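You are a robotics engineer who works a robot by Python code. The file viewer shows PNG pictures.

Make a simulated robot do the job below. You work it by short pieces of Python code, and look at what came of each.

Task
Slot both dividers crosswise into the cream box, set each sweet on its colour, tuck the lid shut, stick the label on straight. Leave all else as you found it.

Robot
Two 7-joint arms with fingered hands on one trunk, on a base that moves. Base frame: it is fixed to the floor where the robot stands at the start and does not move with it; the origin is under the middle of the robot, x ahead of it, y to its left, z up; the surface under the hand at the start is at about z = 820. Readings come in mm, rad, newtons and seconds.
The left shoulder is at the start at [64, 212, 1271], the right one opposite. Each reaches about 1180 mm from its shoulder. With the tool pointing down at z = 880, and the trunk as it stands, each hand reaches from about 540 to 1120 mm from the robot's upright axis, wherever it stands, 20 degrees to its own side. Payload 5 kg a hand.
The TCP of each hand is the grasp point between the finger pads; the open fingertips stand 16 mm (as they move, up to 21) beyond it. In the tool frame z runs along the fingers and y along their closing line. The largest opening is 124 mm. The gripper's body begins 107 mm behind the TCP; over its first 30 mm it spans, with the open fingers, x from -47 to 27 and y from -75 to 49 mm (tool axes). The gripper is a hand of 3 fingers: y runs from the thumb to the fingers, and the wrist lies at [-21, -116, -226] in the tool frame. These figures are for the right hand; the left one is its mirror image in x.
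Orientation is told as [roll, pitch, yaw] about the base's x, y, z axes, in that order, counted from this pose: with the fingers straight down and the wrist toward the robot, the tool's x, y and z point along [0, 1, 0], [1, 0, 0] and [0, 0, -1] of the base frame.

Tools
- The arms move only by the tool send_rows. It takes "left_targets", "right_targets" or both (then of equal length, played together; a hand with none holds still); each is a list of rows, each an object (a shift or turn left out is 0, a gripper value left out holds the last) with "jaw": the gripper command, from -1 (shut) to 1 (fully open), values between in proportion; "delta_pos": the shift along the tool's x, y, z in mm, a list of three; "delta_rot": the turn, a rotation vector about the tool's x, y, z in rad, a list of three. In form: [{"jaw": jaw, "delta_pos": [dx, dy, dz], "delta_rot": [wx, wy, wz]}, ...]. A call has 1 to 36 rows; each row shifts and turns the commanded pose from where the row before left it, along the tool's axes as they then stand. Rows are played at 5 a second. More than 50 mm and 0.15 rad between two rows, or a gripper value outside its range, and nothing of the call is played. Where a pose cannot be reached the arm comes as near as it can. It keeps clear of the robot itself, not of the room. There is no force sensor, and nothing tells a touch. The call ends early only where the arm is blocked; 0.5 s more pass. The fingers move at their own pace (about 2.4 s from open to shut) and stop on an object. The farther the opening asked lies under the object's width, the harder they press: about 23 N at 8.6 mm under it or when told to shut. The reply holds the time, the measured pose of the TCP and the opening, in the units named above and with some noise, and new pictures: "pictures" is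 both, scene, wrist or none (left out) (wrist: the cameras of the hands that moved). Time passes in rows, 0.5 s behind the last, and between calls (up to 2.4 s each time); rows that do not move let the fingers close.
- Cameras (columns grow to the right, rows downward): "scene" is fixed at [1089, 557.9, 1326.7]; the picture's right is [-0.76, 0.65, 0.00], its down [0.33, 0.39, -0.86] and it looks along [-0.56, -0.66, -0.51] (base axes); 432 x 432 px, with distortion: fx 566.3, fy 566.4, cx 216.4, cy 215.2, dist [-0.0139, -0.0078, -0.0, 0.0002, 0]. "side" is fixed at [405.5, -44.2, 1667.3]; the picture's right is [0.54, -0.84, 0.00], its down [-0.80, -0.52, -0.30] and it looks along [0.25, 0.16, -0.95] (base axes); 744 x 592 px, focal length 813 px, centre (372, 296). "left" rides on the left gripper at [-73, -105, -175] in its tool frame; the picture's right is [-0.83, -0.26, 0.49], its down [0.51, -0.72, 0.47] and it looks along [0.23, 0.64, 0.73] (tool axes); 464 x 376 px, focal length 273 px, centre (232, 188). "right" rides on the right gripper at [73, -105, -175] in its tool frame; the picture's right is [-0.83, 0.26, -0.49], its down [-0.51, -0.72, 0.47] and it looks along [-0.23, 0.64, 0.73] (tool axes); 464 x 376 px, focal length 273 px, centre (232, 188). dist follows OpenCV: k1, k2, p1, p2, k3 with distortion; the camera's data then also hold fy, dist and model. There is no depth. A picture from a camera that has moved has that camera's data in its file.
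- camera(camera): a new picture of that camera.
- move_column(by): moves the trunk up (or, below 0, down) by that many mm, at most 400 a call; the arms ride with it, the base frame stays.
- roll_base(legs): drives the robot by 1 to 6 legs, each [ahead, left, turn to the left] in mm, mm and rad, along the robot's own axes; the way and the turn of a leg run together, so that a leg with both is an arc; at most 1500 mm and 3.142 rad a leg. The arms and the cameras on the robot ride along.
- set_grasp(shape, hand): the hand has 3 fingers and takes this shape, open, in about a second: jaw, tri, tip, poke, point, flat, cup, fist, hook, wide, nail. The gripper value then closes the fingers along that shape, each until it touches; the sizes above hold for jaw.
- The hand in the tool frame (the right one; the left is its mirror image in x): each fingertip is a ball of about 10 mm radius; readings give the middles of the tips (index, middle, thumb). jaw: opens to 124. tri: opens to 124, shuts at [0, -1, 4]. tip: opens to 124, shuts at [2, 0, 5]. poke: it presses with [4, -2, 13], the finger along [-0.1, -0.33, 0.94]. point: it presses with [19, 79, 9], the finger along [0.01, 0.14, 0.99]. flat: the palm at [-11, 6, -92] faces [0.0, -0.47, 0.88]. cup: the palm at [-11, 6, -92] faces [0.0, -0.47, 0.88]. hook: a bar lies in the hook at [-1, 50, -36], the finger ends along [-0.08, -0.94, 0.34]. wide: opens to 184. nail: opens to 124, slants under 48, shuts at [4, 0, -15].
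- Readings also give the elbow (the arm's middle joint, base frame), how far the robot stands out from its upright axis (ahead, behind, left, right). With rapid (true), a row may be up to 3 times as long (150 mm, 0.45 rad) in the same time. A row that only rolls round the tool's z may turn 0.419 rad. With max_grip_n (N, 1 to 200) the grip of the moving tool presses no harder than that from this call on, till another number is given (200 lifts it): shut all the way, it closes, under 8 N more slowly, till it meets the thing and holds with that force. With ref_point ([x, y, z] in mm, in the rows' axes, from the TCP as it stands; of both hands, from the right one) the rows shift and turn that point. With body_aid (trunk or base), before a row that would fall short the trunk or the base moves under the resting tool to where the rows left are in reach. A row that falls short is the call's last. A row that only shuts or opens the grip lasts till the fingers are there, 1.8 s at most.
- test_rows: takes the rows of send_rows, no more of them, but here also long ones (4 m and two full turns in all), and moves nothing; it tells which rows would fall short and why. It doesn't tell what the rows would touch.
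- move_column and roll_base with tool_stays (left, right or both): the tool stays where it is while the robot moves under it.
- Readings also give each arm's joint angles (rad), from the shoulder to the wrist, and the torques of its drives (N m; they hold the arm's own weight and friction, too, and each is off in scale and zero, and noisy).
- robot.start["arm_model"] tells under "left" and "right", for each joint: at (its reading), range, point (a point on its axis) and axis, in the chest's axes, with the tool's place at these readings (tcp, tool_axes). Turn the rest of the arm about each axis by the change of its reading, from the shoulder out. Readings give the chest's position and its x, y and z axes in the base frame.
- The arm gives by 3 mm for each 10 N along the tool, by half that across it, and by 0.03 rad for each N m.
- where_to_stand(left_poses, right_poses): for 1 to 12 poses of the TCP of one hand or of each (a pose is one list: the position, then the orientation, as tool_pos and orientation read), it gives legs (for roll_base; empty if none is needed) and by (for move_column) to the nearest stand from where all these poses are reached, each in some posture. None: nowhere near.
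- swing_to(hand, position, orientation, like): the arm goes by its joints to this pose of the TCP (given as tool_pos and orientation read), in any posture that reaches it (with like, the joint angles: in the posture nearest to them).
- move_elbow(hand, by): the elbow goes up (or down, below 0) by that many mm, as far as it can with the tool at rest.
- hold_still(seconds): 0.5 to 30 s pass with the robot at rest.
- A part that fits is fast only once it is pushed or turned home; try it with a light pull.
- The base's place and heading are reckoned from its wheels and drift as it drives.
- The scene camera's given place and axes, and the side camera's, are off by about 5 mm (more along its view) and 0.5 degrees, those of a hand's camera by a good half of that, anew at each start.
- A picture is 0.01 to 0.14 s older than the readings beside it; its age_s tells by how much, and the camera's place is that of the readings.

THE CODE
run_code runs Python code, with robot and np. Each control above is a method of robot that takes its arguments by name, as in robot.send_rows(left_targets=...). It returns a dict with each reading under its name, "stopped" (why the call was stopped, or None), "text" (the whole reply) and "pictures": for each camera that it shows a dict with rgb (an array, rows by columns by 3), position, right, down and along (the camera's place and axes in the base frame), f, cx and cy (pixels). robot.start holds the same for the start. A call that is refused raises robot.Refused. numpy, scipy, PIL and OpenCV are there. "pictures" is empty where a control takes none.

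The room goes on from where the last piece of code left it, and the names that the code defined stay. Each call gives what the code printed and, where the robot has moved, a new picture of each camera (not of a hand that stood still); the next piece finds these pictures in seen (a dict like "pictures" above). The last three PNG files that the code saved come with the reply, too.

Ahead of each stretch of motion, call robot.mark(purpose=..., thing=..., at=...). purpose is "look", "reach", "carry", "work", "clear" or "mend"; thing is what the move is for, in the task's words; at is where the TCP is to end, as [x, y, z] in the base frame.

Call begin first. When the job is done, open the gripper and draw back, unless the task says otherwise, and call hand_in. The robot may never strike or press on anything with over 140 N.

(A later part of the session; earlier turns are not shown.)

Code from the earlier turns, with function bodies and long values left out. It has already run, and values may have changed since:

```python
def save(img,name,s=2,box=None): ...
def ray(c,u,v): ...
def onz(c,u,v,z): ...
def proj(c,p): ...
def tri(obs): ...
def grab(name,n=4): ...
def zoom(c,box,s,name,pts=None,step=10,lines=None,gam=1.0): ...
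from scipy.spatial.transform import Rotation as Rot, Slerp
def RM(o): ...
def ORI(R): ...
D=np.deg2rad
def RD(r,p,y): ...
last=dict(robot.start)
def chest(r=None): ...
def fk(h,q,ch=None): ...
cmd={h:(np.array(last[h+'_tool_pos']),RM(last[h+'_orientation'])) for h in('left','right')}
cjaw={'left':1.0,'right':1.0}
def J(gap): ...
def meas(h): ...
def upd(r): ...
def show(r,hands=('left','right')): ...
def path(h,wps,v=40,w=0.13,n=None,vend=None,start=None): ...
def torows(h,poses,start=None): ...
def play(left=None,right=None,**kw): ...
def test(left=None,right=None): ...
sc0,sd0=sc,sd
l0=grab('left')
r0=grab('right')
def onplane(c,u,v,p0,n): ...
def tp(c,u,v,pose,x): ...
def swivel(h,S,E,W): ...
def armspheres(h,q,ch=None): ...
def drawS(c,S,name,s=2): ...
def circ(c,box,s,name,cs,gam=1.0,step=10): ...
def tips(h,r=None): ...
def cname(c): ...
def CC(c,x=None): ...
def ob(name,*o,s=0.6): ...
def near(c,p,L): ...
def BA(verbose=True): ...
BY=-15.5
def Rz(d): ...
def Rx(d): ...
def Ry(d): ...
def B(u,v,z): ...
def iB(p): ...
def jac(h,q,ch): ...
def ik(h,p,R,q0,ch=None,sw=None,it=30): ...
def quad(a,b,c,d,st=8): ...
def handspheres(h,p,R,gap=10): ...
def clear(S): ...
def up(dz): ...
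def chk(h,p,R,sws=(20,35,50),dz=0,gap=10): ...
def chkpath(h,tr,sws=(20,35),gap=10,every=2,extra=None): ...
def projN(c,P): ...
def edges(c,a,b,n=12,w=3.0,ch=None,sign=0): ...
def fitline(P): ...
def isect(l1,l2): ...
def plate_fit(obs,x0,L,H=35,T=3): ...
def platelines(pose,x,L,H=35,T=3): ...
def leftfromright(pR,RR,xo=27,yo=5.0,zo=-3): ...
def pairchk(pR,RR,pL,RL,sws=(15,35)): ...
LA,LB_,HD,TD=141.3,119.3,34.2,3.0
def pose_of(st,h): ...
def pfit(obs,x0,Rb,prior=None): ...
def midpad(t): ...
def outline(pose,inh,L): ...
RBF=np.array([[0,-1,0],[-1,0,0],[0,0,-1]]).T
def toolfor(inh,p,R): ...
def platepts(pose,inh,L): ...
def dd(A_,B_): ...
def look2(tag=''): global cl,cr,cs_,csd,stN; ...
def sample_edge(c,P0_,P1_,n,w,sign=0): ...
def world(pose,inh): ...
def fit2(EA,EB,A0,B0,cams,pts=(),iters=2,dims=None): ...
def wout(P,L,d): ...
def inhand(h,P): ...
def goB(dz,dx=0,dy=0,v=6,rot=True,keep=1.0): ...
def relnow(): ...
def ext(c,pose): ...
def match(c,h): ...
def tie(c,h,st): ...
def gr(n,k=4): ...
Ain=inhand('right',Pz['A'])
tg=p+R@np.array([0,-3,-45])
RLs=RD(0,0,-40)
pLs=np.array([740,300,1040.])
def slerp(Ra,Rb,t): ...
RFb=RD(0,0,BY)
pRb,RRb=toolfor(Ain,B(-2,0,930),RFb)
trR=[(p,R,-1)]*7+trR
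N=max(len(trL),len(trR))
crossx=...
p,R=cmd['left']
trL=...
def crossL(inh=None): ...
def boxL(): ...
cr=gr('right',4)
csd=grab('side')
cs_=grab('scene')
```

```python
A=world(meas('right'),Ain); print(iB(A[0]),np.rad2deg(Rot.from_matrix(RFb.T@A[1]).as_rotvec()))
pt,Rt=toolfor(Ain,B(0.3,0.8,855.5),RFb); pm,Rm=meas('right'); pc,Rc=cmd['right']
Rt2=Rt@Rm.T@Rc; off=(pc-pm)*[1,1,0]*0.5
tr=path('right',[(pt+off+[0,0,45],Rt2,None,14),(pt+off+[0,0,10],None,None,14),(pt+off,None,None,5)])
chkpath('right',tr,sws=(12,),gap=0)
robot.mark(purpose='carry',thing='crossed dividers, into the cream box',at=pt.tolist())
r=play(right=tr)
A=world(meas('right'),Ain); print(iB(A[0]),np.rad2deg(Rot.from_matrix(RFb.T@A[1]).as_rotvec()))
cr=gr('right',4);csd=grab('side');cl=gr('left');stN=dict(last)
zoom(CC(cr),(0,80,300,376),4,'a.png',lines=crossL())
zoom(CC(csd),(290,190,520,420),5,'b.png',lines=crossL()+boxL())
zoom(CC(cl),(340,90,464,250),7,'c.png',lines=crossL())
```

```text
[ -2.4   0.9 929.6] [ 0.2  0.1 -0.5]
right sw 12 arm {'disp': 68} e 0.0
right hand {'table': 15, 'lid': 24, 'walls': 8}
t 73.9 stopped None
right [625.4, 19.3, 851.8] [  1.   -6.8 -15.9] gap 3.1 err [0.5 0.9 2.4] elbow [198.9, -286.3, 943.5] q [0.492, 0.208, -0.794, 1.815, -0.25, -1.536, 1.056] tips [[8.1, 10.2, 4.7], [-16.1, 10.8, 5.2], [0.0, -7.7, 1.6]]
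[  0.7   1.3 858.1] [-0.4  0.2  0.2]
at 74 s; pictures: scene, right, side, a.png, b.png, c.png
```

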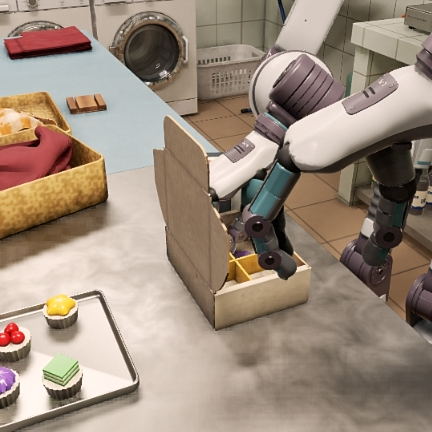

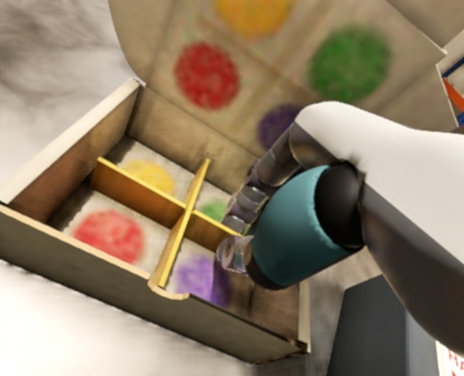

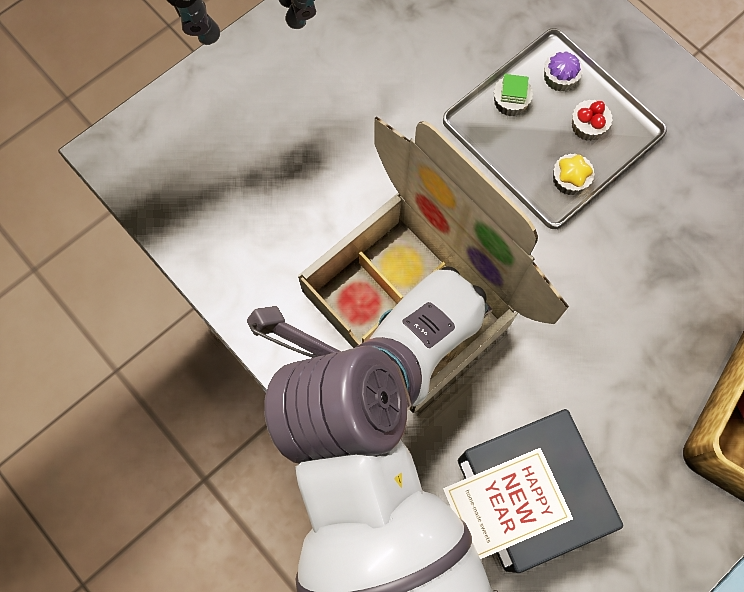

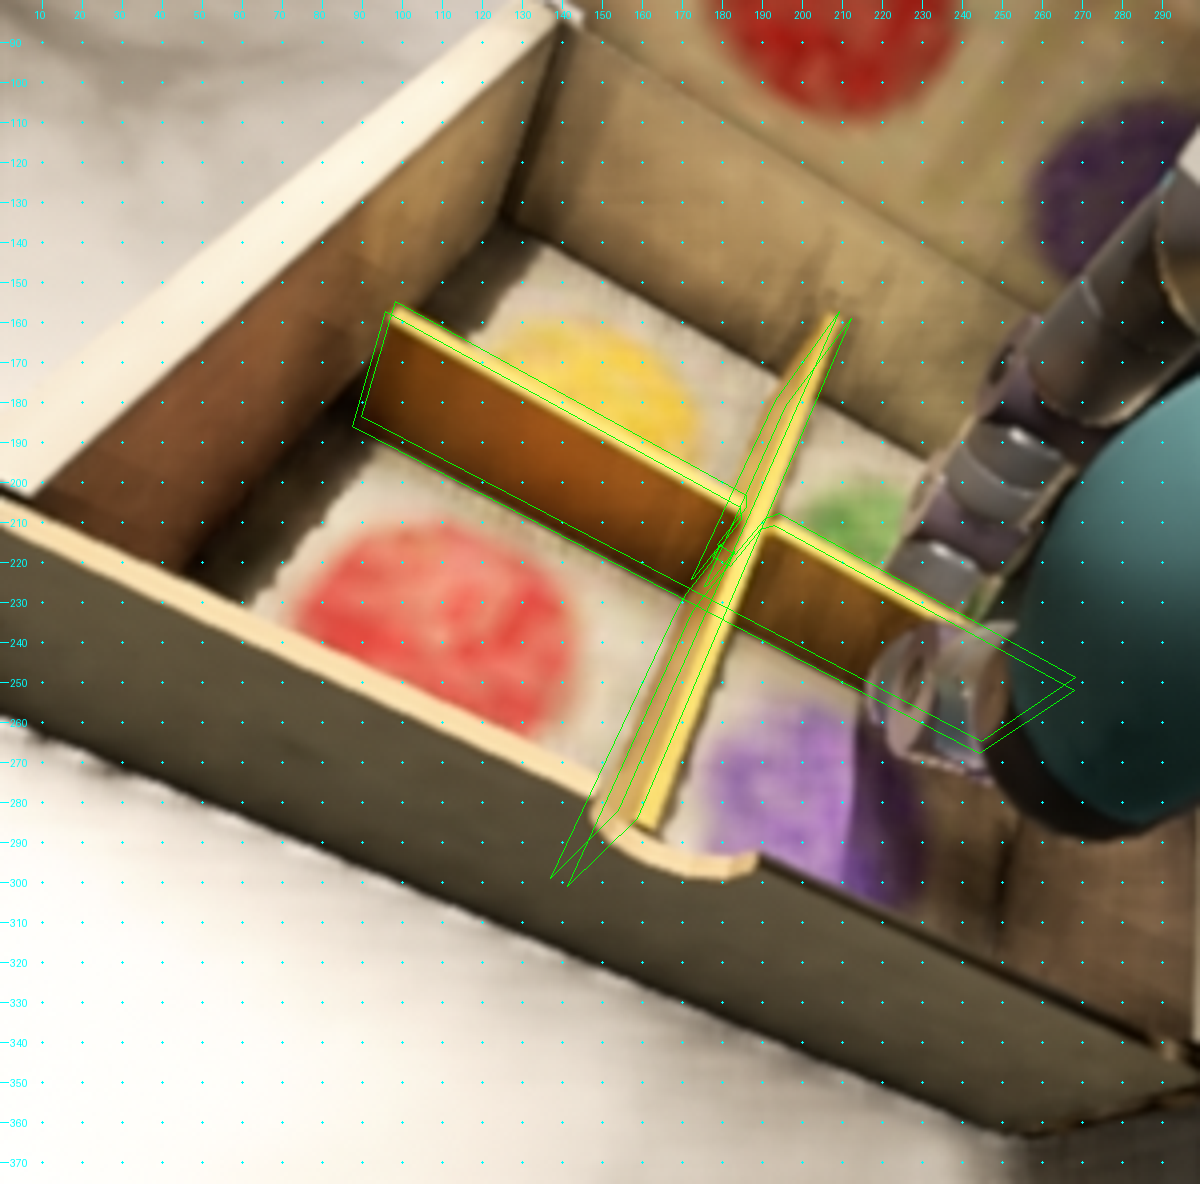

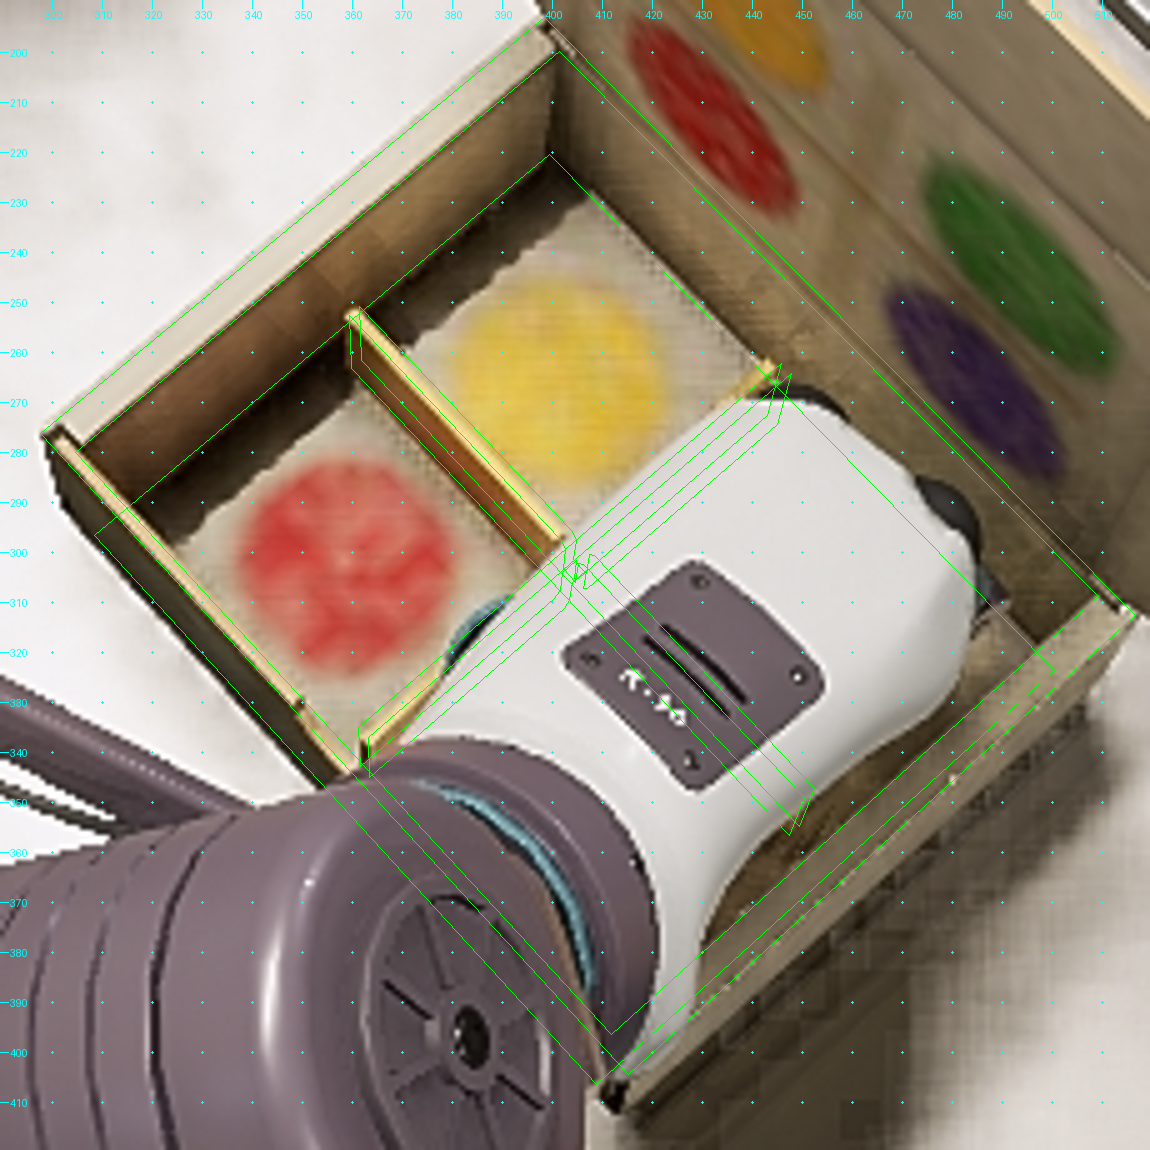

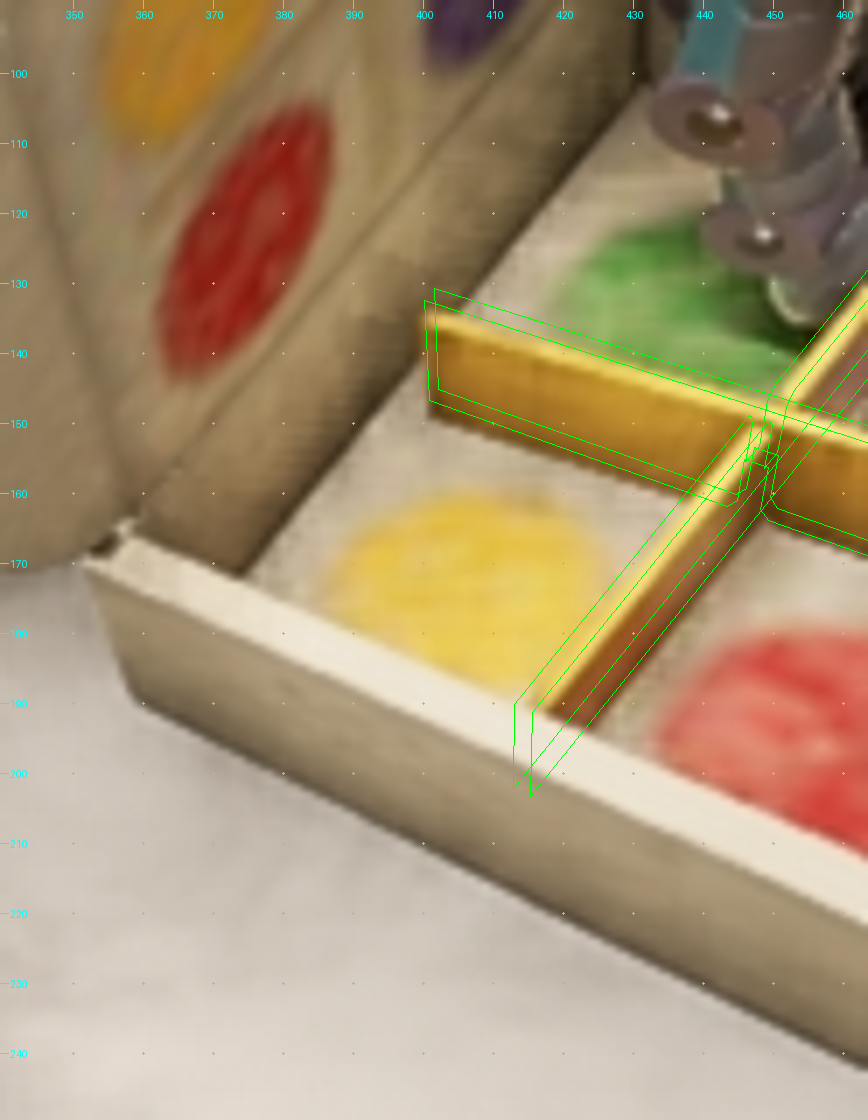

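```python
p,R=cmd['right']; p=p+[0,0,-2.2]
r=play(right=[(p,R,-1),(p,R,J(16))])
up_=p+[0,0,75]+Rz(BY)@np.array([-10,4,0])
robot.mark(purpose='clear',thing='crossed dividers',at=up_.tolist())
r=play(right=path('right',[(p+[0,0,25]+Rz(BY)@np.array([-1,1,0]),None,None,14),(up_,None,None,25)]))
cr=gr('right',4);csd=grab('side');cl=gr('left');cs_=grab('scene');stN=dict(last)
zoom(CC(cr),(0,100,300,376),4,'a.png')
zoom(CC(csd),(290,190,520,420),5,'b.png',lines=boxL())
zoom(CC(cl),(210,60,464,250),5,'c.png')
```

```text
t 75.6 stopped None
right [624.4, 21.0, 848.7] [  1.   -6.7 -15.9] gap 15.5 err [-0.5  2.6  1.5] elbow [196.3, -285.4, 944.4] q [0.489, 0.209, -0.794, 1.813, -0.251, -1.532, 1.056] tips [[7.7, 17.4, 4.4], [-15.2, 18.3, 5.3], [-0.4, -17.9, 2.9]]
t 77.2 stopped None
right [616.6, 26.5, 923.3] [  1.1  -6.8 -15.9] gap 16.0 err [0.3 1.6 1.1] elbow [219.0, -273.3, 955.1] q [0.539, 0.183, -0.775, 1.923, -0.23, -1.684, 0.997] tips [[7.7, 17.4, 4.4], [-15.2, 18.3, 5.3], [0.2, -19.1, 3.1]]
at 77 s; pictures: scene, right, side, a.png, b.png, c.png
```

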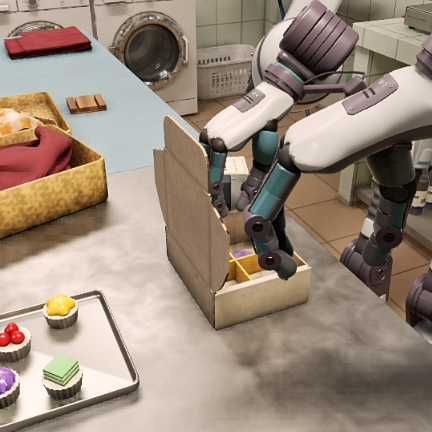

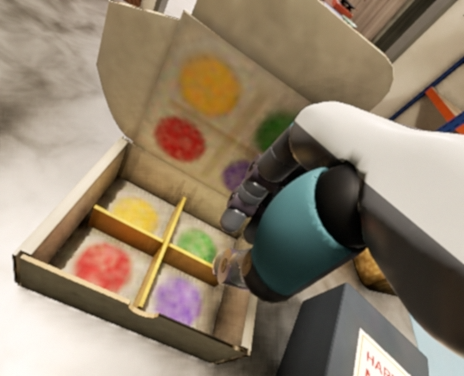

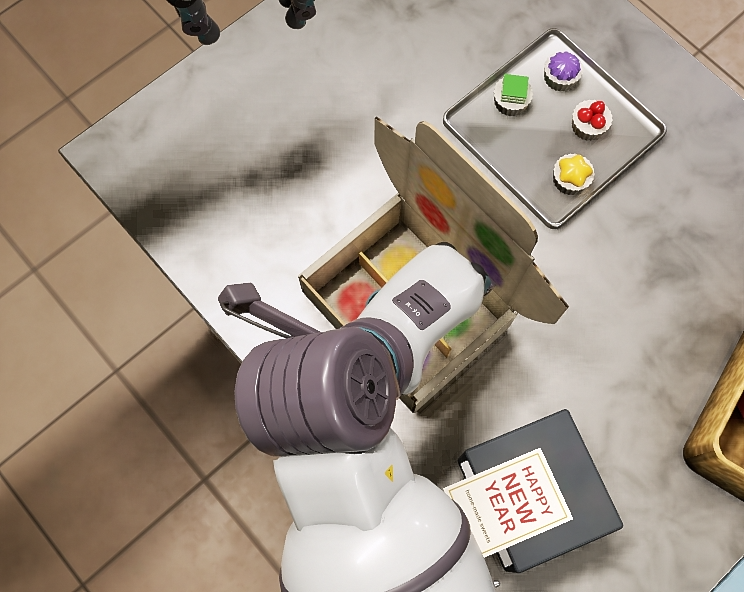

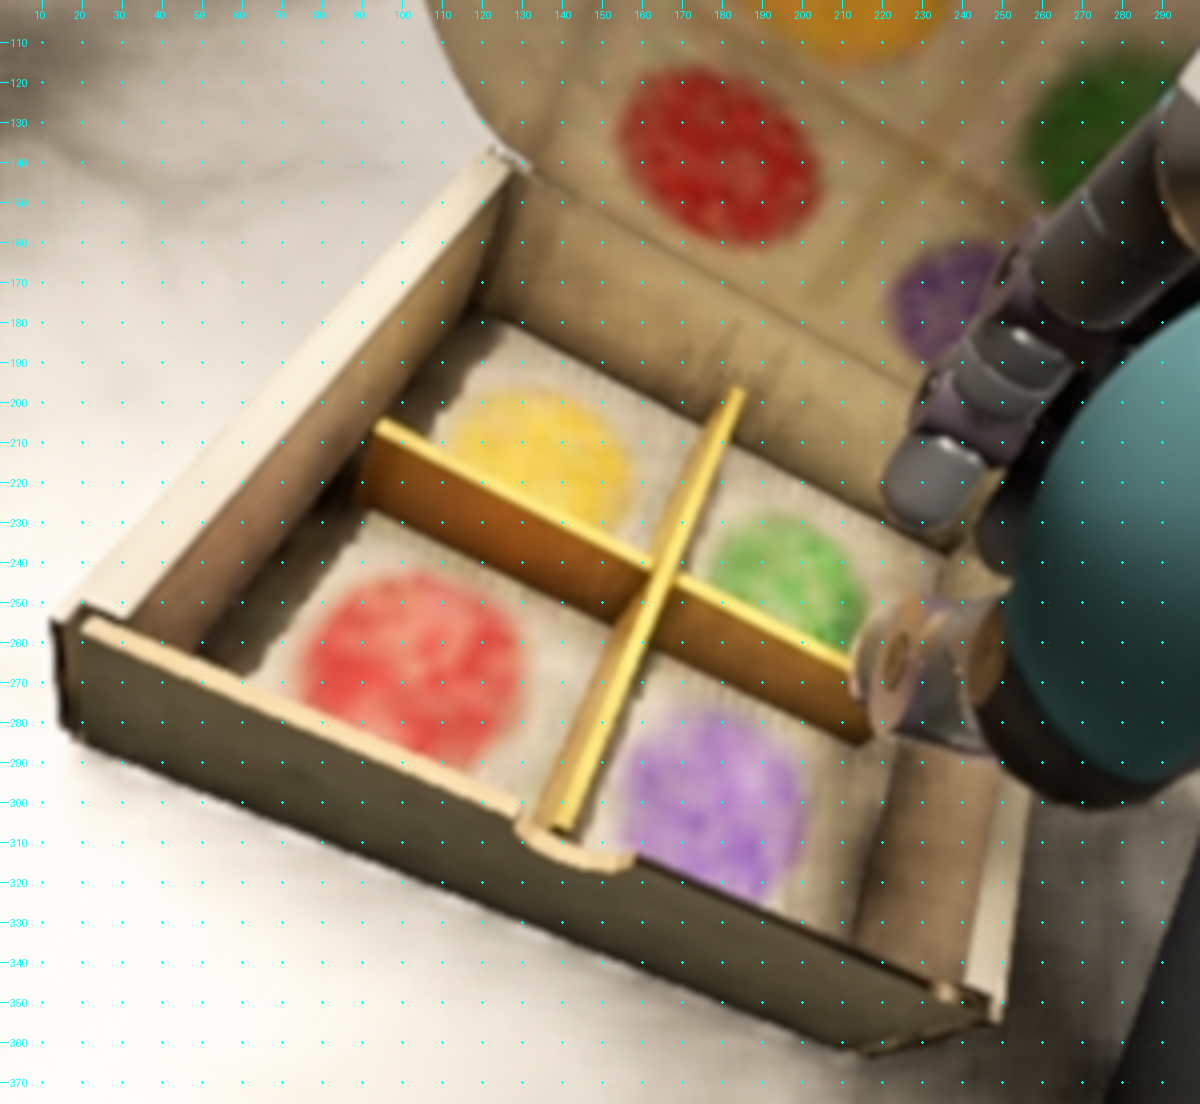

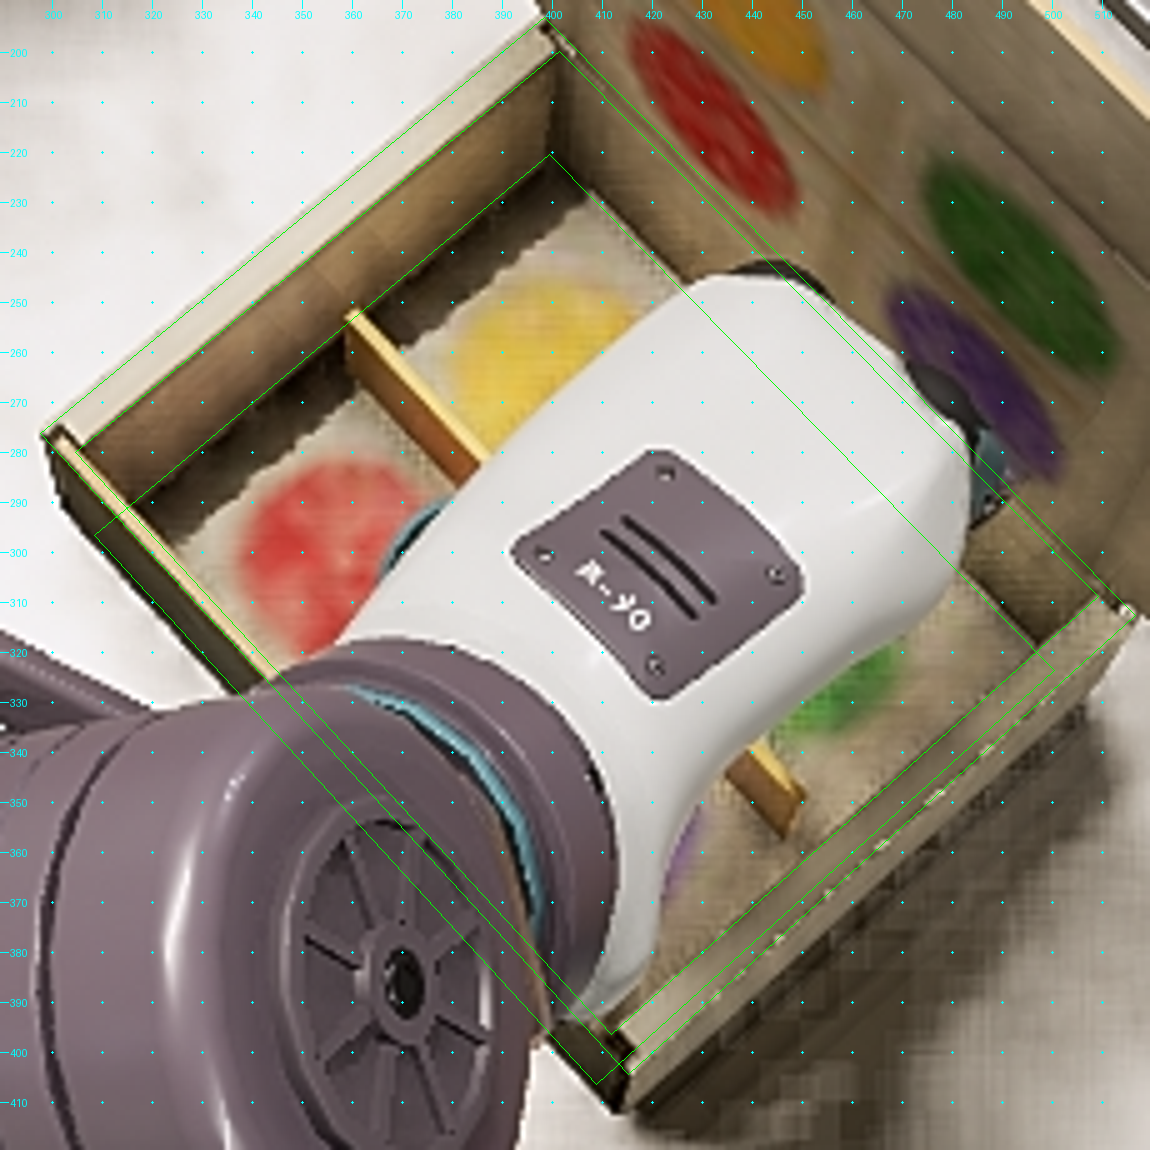

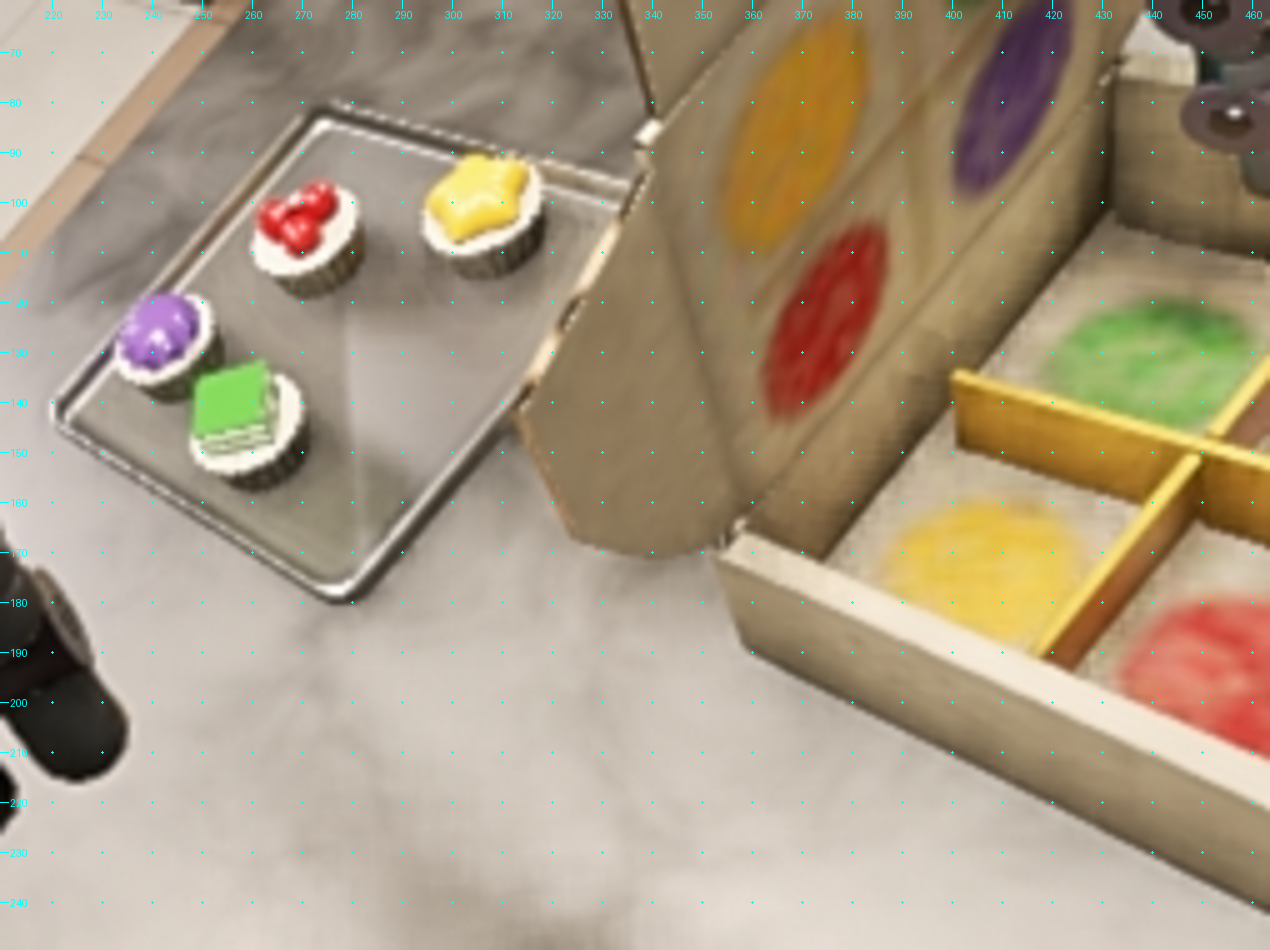

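```python
def cupL(c,rt=22,rb=18,zt=842,zb=823):
    t=np.linspace(0,2*np.pi,37)
    return [[np.array([c[0]+r_*np.cos(a),c[1]+r_*np.sin(a),z]) for a in t] for r_,z in((rt,zt),(rb,zb))]
sdc=CC(sd0);scc=CC(sc0);R0c=CC(r0);L0c=CC(l0)
cen={'green':[(sdc,512.7,94),(scc,62,376),(R0c,31.7,82.5),(L0c,346.3,80.5)],'yellow':[(sdc,573.5,172),(scc,60,307.5),(R0c,85,150.3)],'red':[(sdc,592,117),(R0c,105.3,113.3),(L0c,392.5,39.7)],'purple':[(sdc,562.5,68),(R0c,83,76),(L0c,344.7,52.8)]}
SW={}
for k,o in cen.items():
    p,e=tri(o); SW[k]=p; print(k,p,e,iB(p))
L=sum([cupL(p,zt=p[2]) for p in SW.values()],[])
zoom(sdc,(480,40,625,205),7,'a.png',lines=L);zoom(scc,(0,285,100,415),8,'b.png',lines=L);zoom(R0c,(0,55,130,180),8,'c.png',lines=L)
```

```text
green [926.2  91.  841.4] [1.2, 1.2, 1.2, 1.4] [268.3 106.1 841.4]
yellow [874.2 -16.6 842.5] [0.2, 0.2, 0.4] [246.9 -11.5 842.5]
red [946.8  -1.5 843. ] [0.2, 0.2, 0.0] [312.9  22.5 843. ]
purple [985.9  58.2 843.6] [0.5, 0.4, 0.2] [334.6  90.4 843.6]
at 77 s; pictures: a.png, b.png, c.png
```

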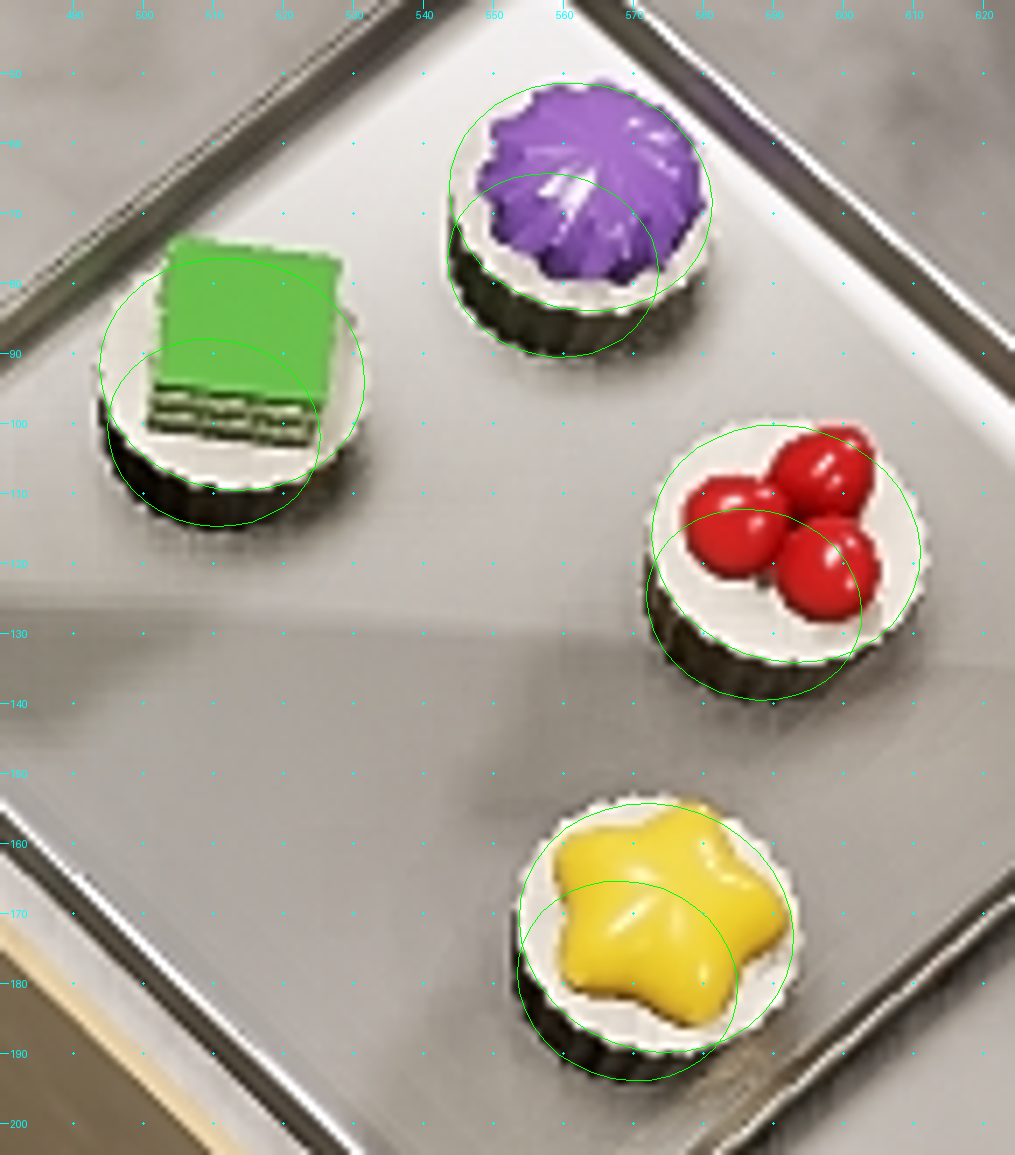

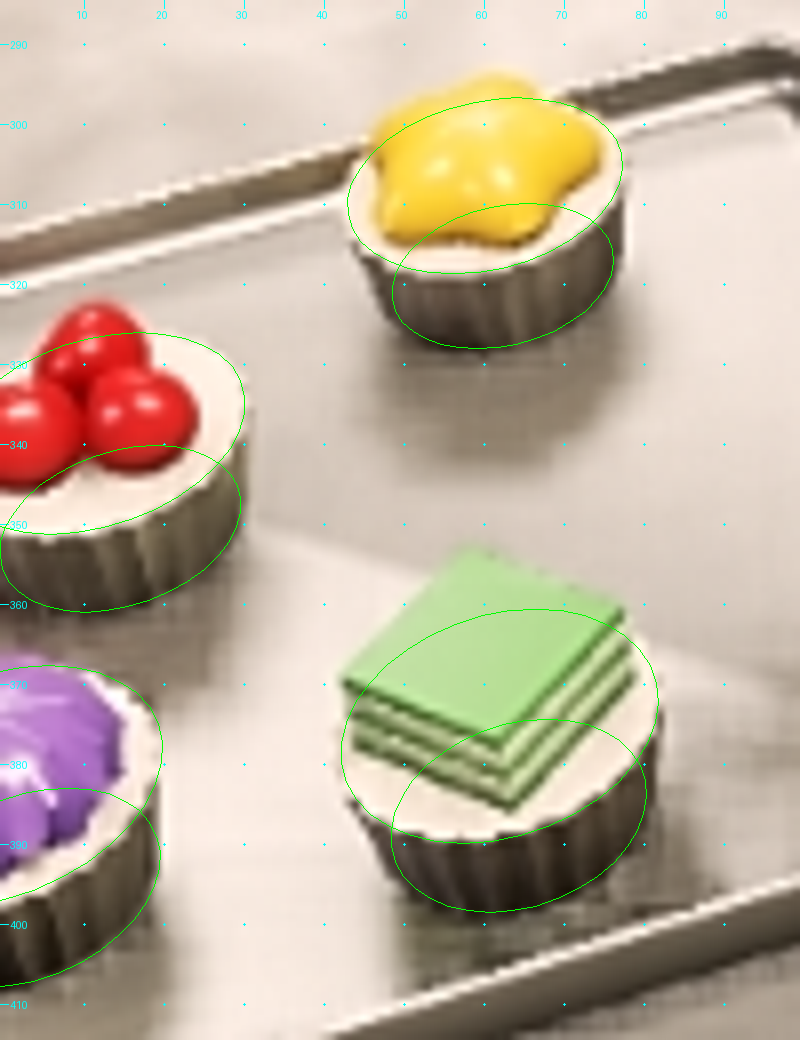

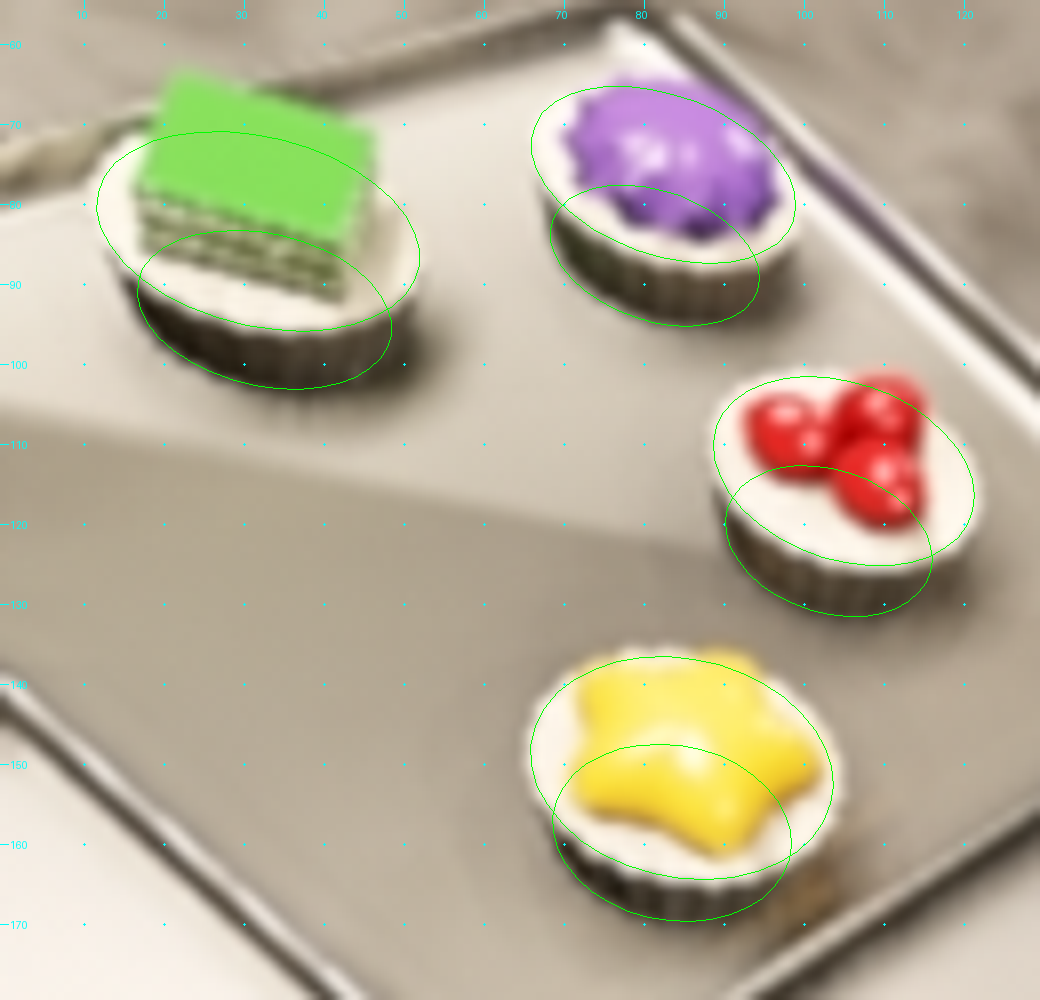

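```python
cs_j=cs_; pl_j=meas('left')
circ(CC(cs_j),(225,60,432,300),5,'a.png',[(t,9) for t in tips('left')])
robot.mark(purpose='reach',thing='green sweet',at=[925,91,880])
r=upd(robot.set_grasp(shape='tip',hand='left')); cjaw['left']=1; show(r,('left',))
cs_t=grab('scene'); circ(CC(cs_t),(190,60,432,320),4.5,'b.png',[(t,9) for t in tips('left')])
```

```text
t 78.1 stopped None
left [740.2, 299.1, 1039.5] [ -0.1   0.1 -39.8] gap 113.6 err [ 0.2 -0.9 -0.5] elbow [290.3, 597.3, 1371.5] q [1.717, 1.005, -1.838, 1.597, 1.679, -0.682, -0.164] tips [[-0.7, 66.8, 4.1], [12.8, -5.3, -51.3], [0.4, -71.1, 2.5]]
at 78 s; pictures: scene, left, side, a.png, b.png
```

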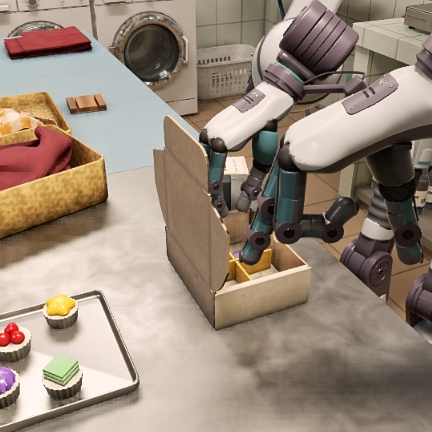

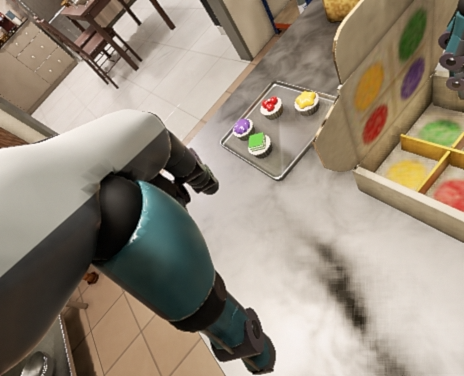

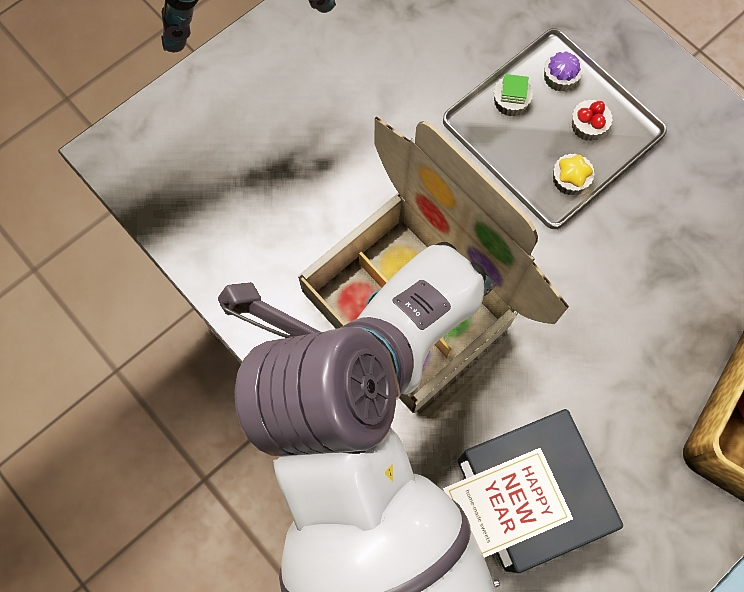

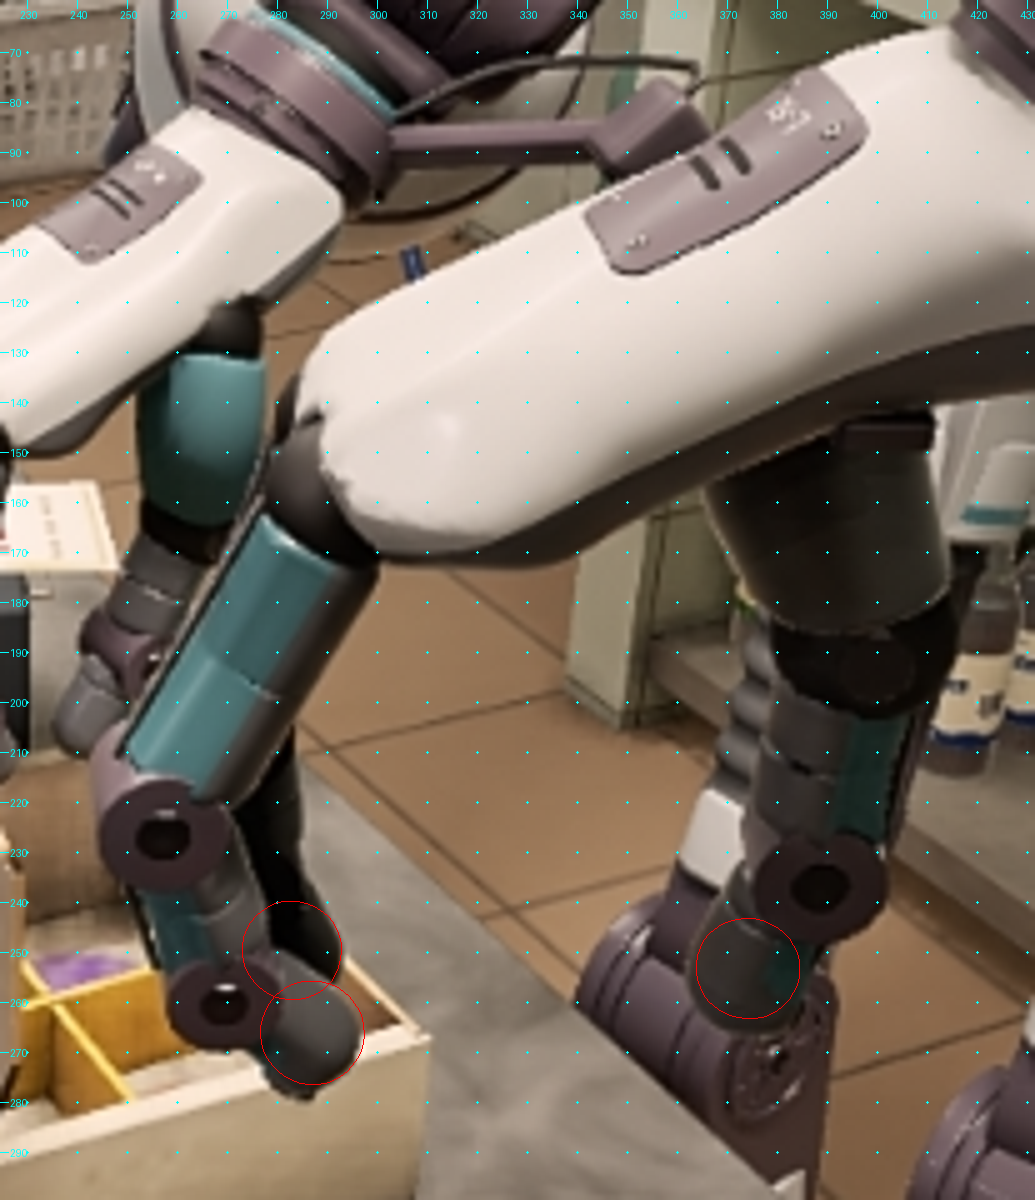

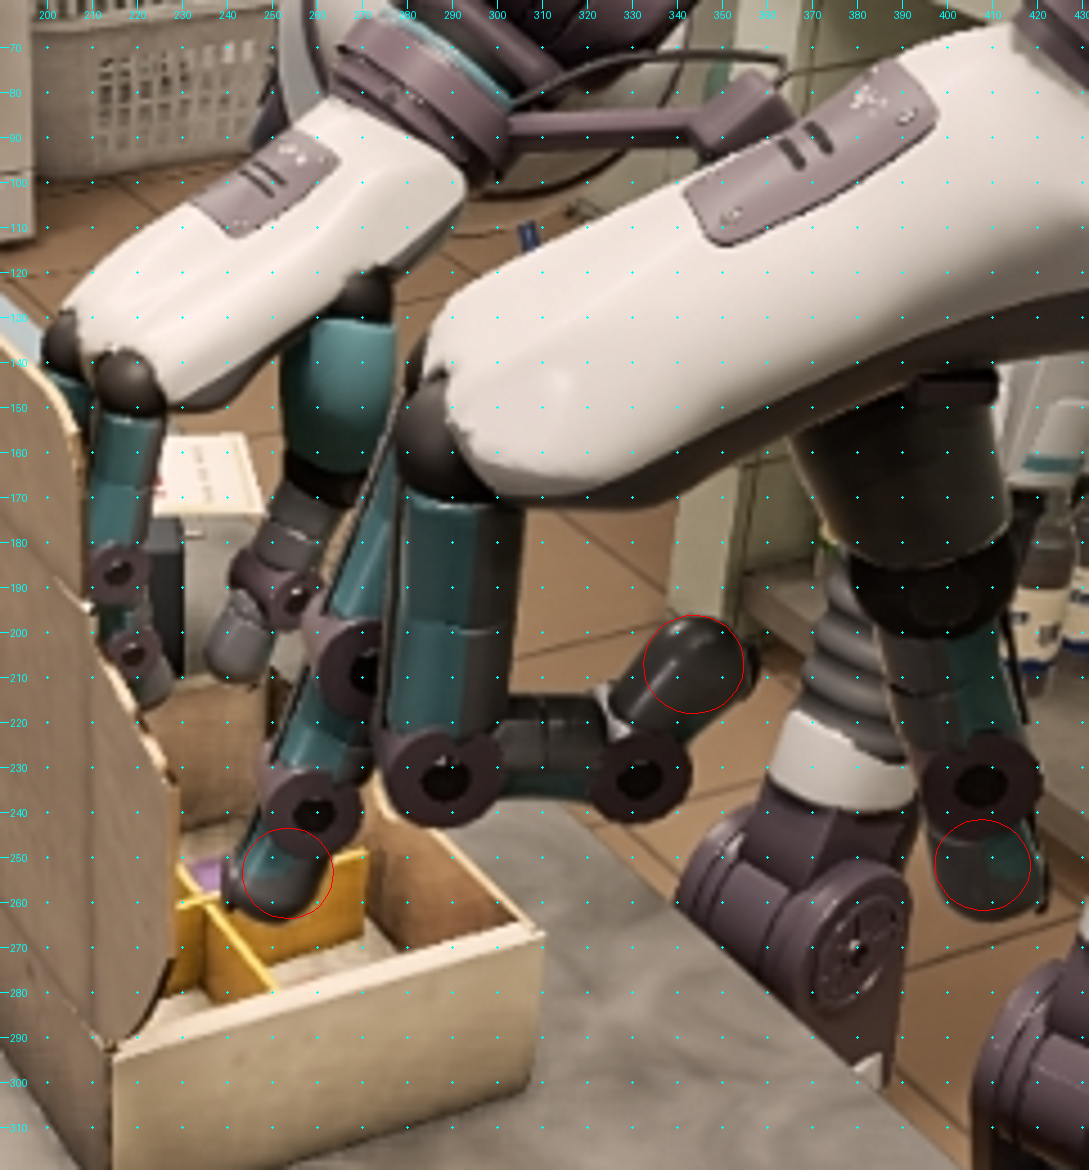

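```python
poses=[[*SW[k][:2],845,0,0,D(-70)] for k in SW]+[[*B(u,v,857),0,0,D(35)] for u,v in[(32,39),(32,-37),(-31,39),(-31,-37)]]
print(robot.where_to_stand(left_poses=[[float(x) for x in p] for p in poses])['text'])
def chkb(h,p,R,db,sws=(30,60,85),gap=48):
    c=chest(); ch=(c[0]+np.array(db,float),c[1]); out=[]
    for sw in sws:
        q,e=ik(h,np.array(p,float),R,last[h+'_joint angles'],ch,sw,120)
        out.append((sw,round(e),np.round(q[3:],1).tolist(),{k:v for k,v in clear(armspheres(h,q,ch)).items() if v<60}))
    print(np.array(p),out)
for db in([130,70,0],[150,60,0]):
    print(db)
    for k in SW: chkb('left',[*SW[k][:2],845],RD(0,0,-70),db)
    for u,v in[(32,39),(32,-37),(-31,-37)]: chkb('left',B(u,v,857),RD(0,0,35),db)
    chkb('left',B(-31,39,857),RD(0,0,-65),db)
```

```text
legs: [[150.0, 75.0, 0.0]]
by: -200.0
[130, 70, 0]
[926.2  91.  845. ] [(30, 0, [1.0, 1.0, -1.3, -0.9], {'lid': 41}), (60, 0, [1.0, 1.4, -1.0, -0.8], {}), (85, 0, [1.0, 1.8, -0.8, -0.8], {})]
[874.2 -16.6 845. ] [(30, 0, [1.2, 0.9, -1.2, -0.7], {'lid': -17}), (60, 0, [1.2, 1.3, -1.0, -0.6], {'lid': 17}), (85, 0, [1.2, 1.6, -0.7, -0.5], {'lid': 36})]
[946.8  -1.5 845. ] [(30, 0, [0.9, 1.0, -1.2, -0.9], {'lid': -2}), (60, 0, [0.9, 1.4, -1.0, -0.8], {'lid': 37}), (85, 0, [0.9, 1.8, -0.8, -0.8], {'lid': 58})]
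[985.9  58.2 845. ] [(30, 0, [0.7, 1.0, -1.2, -1.1], {'lid': 34}), (60, 0, [0.7, 1.5, -1.0, -1.0], {}), (85, 0, [0.7, 1.9, -0.8, -1.0], {})]
[680.6  89.5 857. ] [(30, 0, [1.9, -0.2, -1.9, 1.3], {}), (60, 0, [1.9, 0.2, -1.9, 1.8], {}), (85, 0, [1.9, 0.5, -1.7, 2.2], {})]
[660.2  16.3 857. ] [(30, 0, [1.9, -0.2, -2.0, 1.5], {}), (60, 0, [1.9, 0.3, -1.9, 1.9], {}), (85, 0, [1.9, 0.6, -1.8, 2.3], {})]
[599.5  33.1 857. ] [(30, 3, [2.0, -0.2, -2.0, 1.5], {}), (60, 2, [2.0, 0.2, -2.0, 2.0], {}), (85, 0, [2.0, 0.6, -1.9, 2.4], {})]
[619.8 106.4 857. ] [(30, 0, [2.0, 0.8, -1.4, -0.5], {}), (60, 0, [2.0, 0.9, -1.0, -0.1], {}), (85, 0, [2.0, 0.9, -0.7, 0.1], {})]
[150, 60, 0]
[926.2  91.  845. ] [(30, 0, [1.1, 1.0, -1.3, -0.9], {'lid': 40}), (60, 0, [1.1, 1.4, -1.0, -0.8], {}), (85, 0, [1.1, 1.7, -0.8, -0.8], {})]
[874.2 -16.6 845. ] [(30, 0, [1.3, 0.9, -1.2, -0.7], {'lid': -21}), (60, 0, [1.3, 1.2, -1.0, -0.5], {'lid': 19}), (85, 0, [1.3, 1.5, -0.7, -0.4], {'lid': 40})]
[946.8  -1.5 845. ] [(30, 0, [1.0, 1.0, -1.2, -0.8], {'lid': -8}), (60, 0, [1.0, 1.4, -1.0, -0.7], {'lid': 41}), (85, 0, [1.0, 1.7, -0.8, -0.7], {})]
[985.9  58.2 845. ] [(30, 0, [0.8, 1.0, -1.2, -1.0], {'lid': 29}), (60, 0, [0.8, 1.5, -1.0, -0.9], {}), (85, 0, [0.8, 1.9, -0.8, -0.9], {})]
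[680.6  89.5 857. ] [(30, 0, [2.0, -0.2, -1.9, 1.4], {}), (60, 0, [2.0, 0.2, -1.9, 1.8], {}), (85, 0, [2.0, 0.5, -1.8, 2.2], {})]
[660.2  16.3 857. ] [(30, 0, [1.9, -0.2, -2.0, 1.5], {}), (60, 0, [1.9, 0.3, -2.0, 1.9], {}), (85, 0, [1.9, 0.6, -1.8, 2.3], {})]
[599.5  33.1 857. ] [(30, 10, [2.1, -0.2, -2.0, 1.5], {}), (60, 10, [2.1, 0.2, -2.0, 2.0], {}), (85, 0, [2.1, 0.6, -1.9, 2.4], {})]
[619.8 106.4 857. ] [(30, 0, [2.1, 0.8, -1.4, -0.5], {}), (60, 0, [2.1, 0.9, -1.0, -0.1], {}), (85, 0, [2.1, 0.9, -0.7, 0.2], {})]
at 78 s; pictures: scene, side
```

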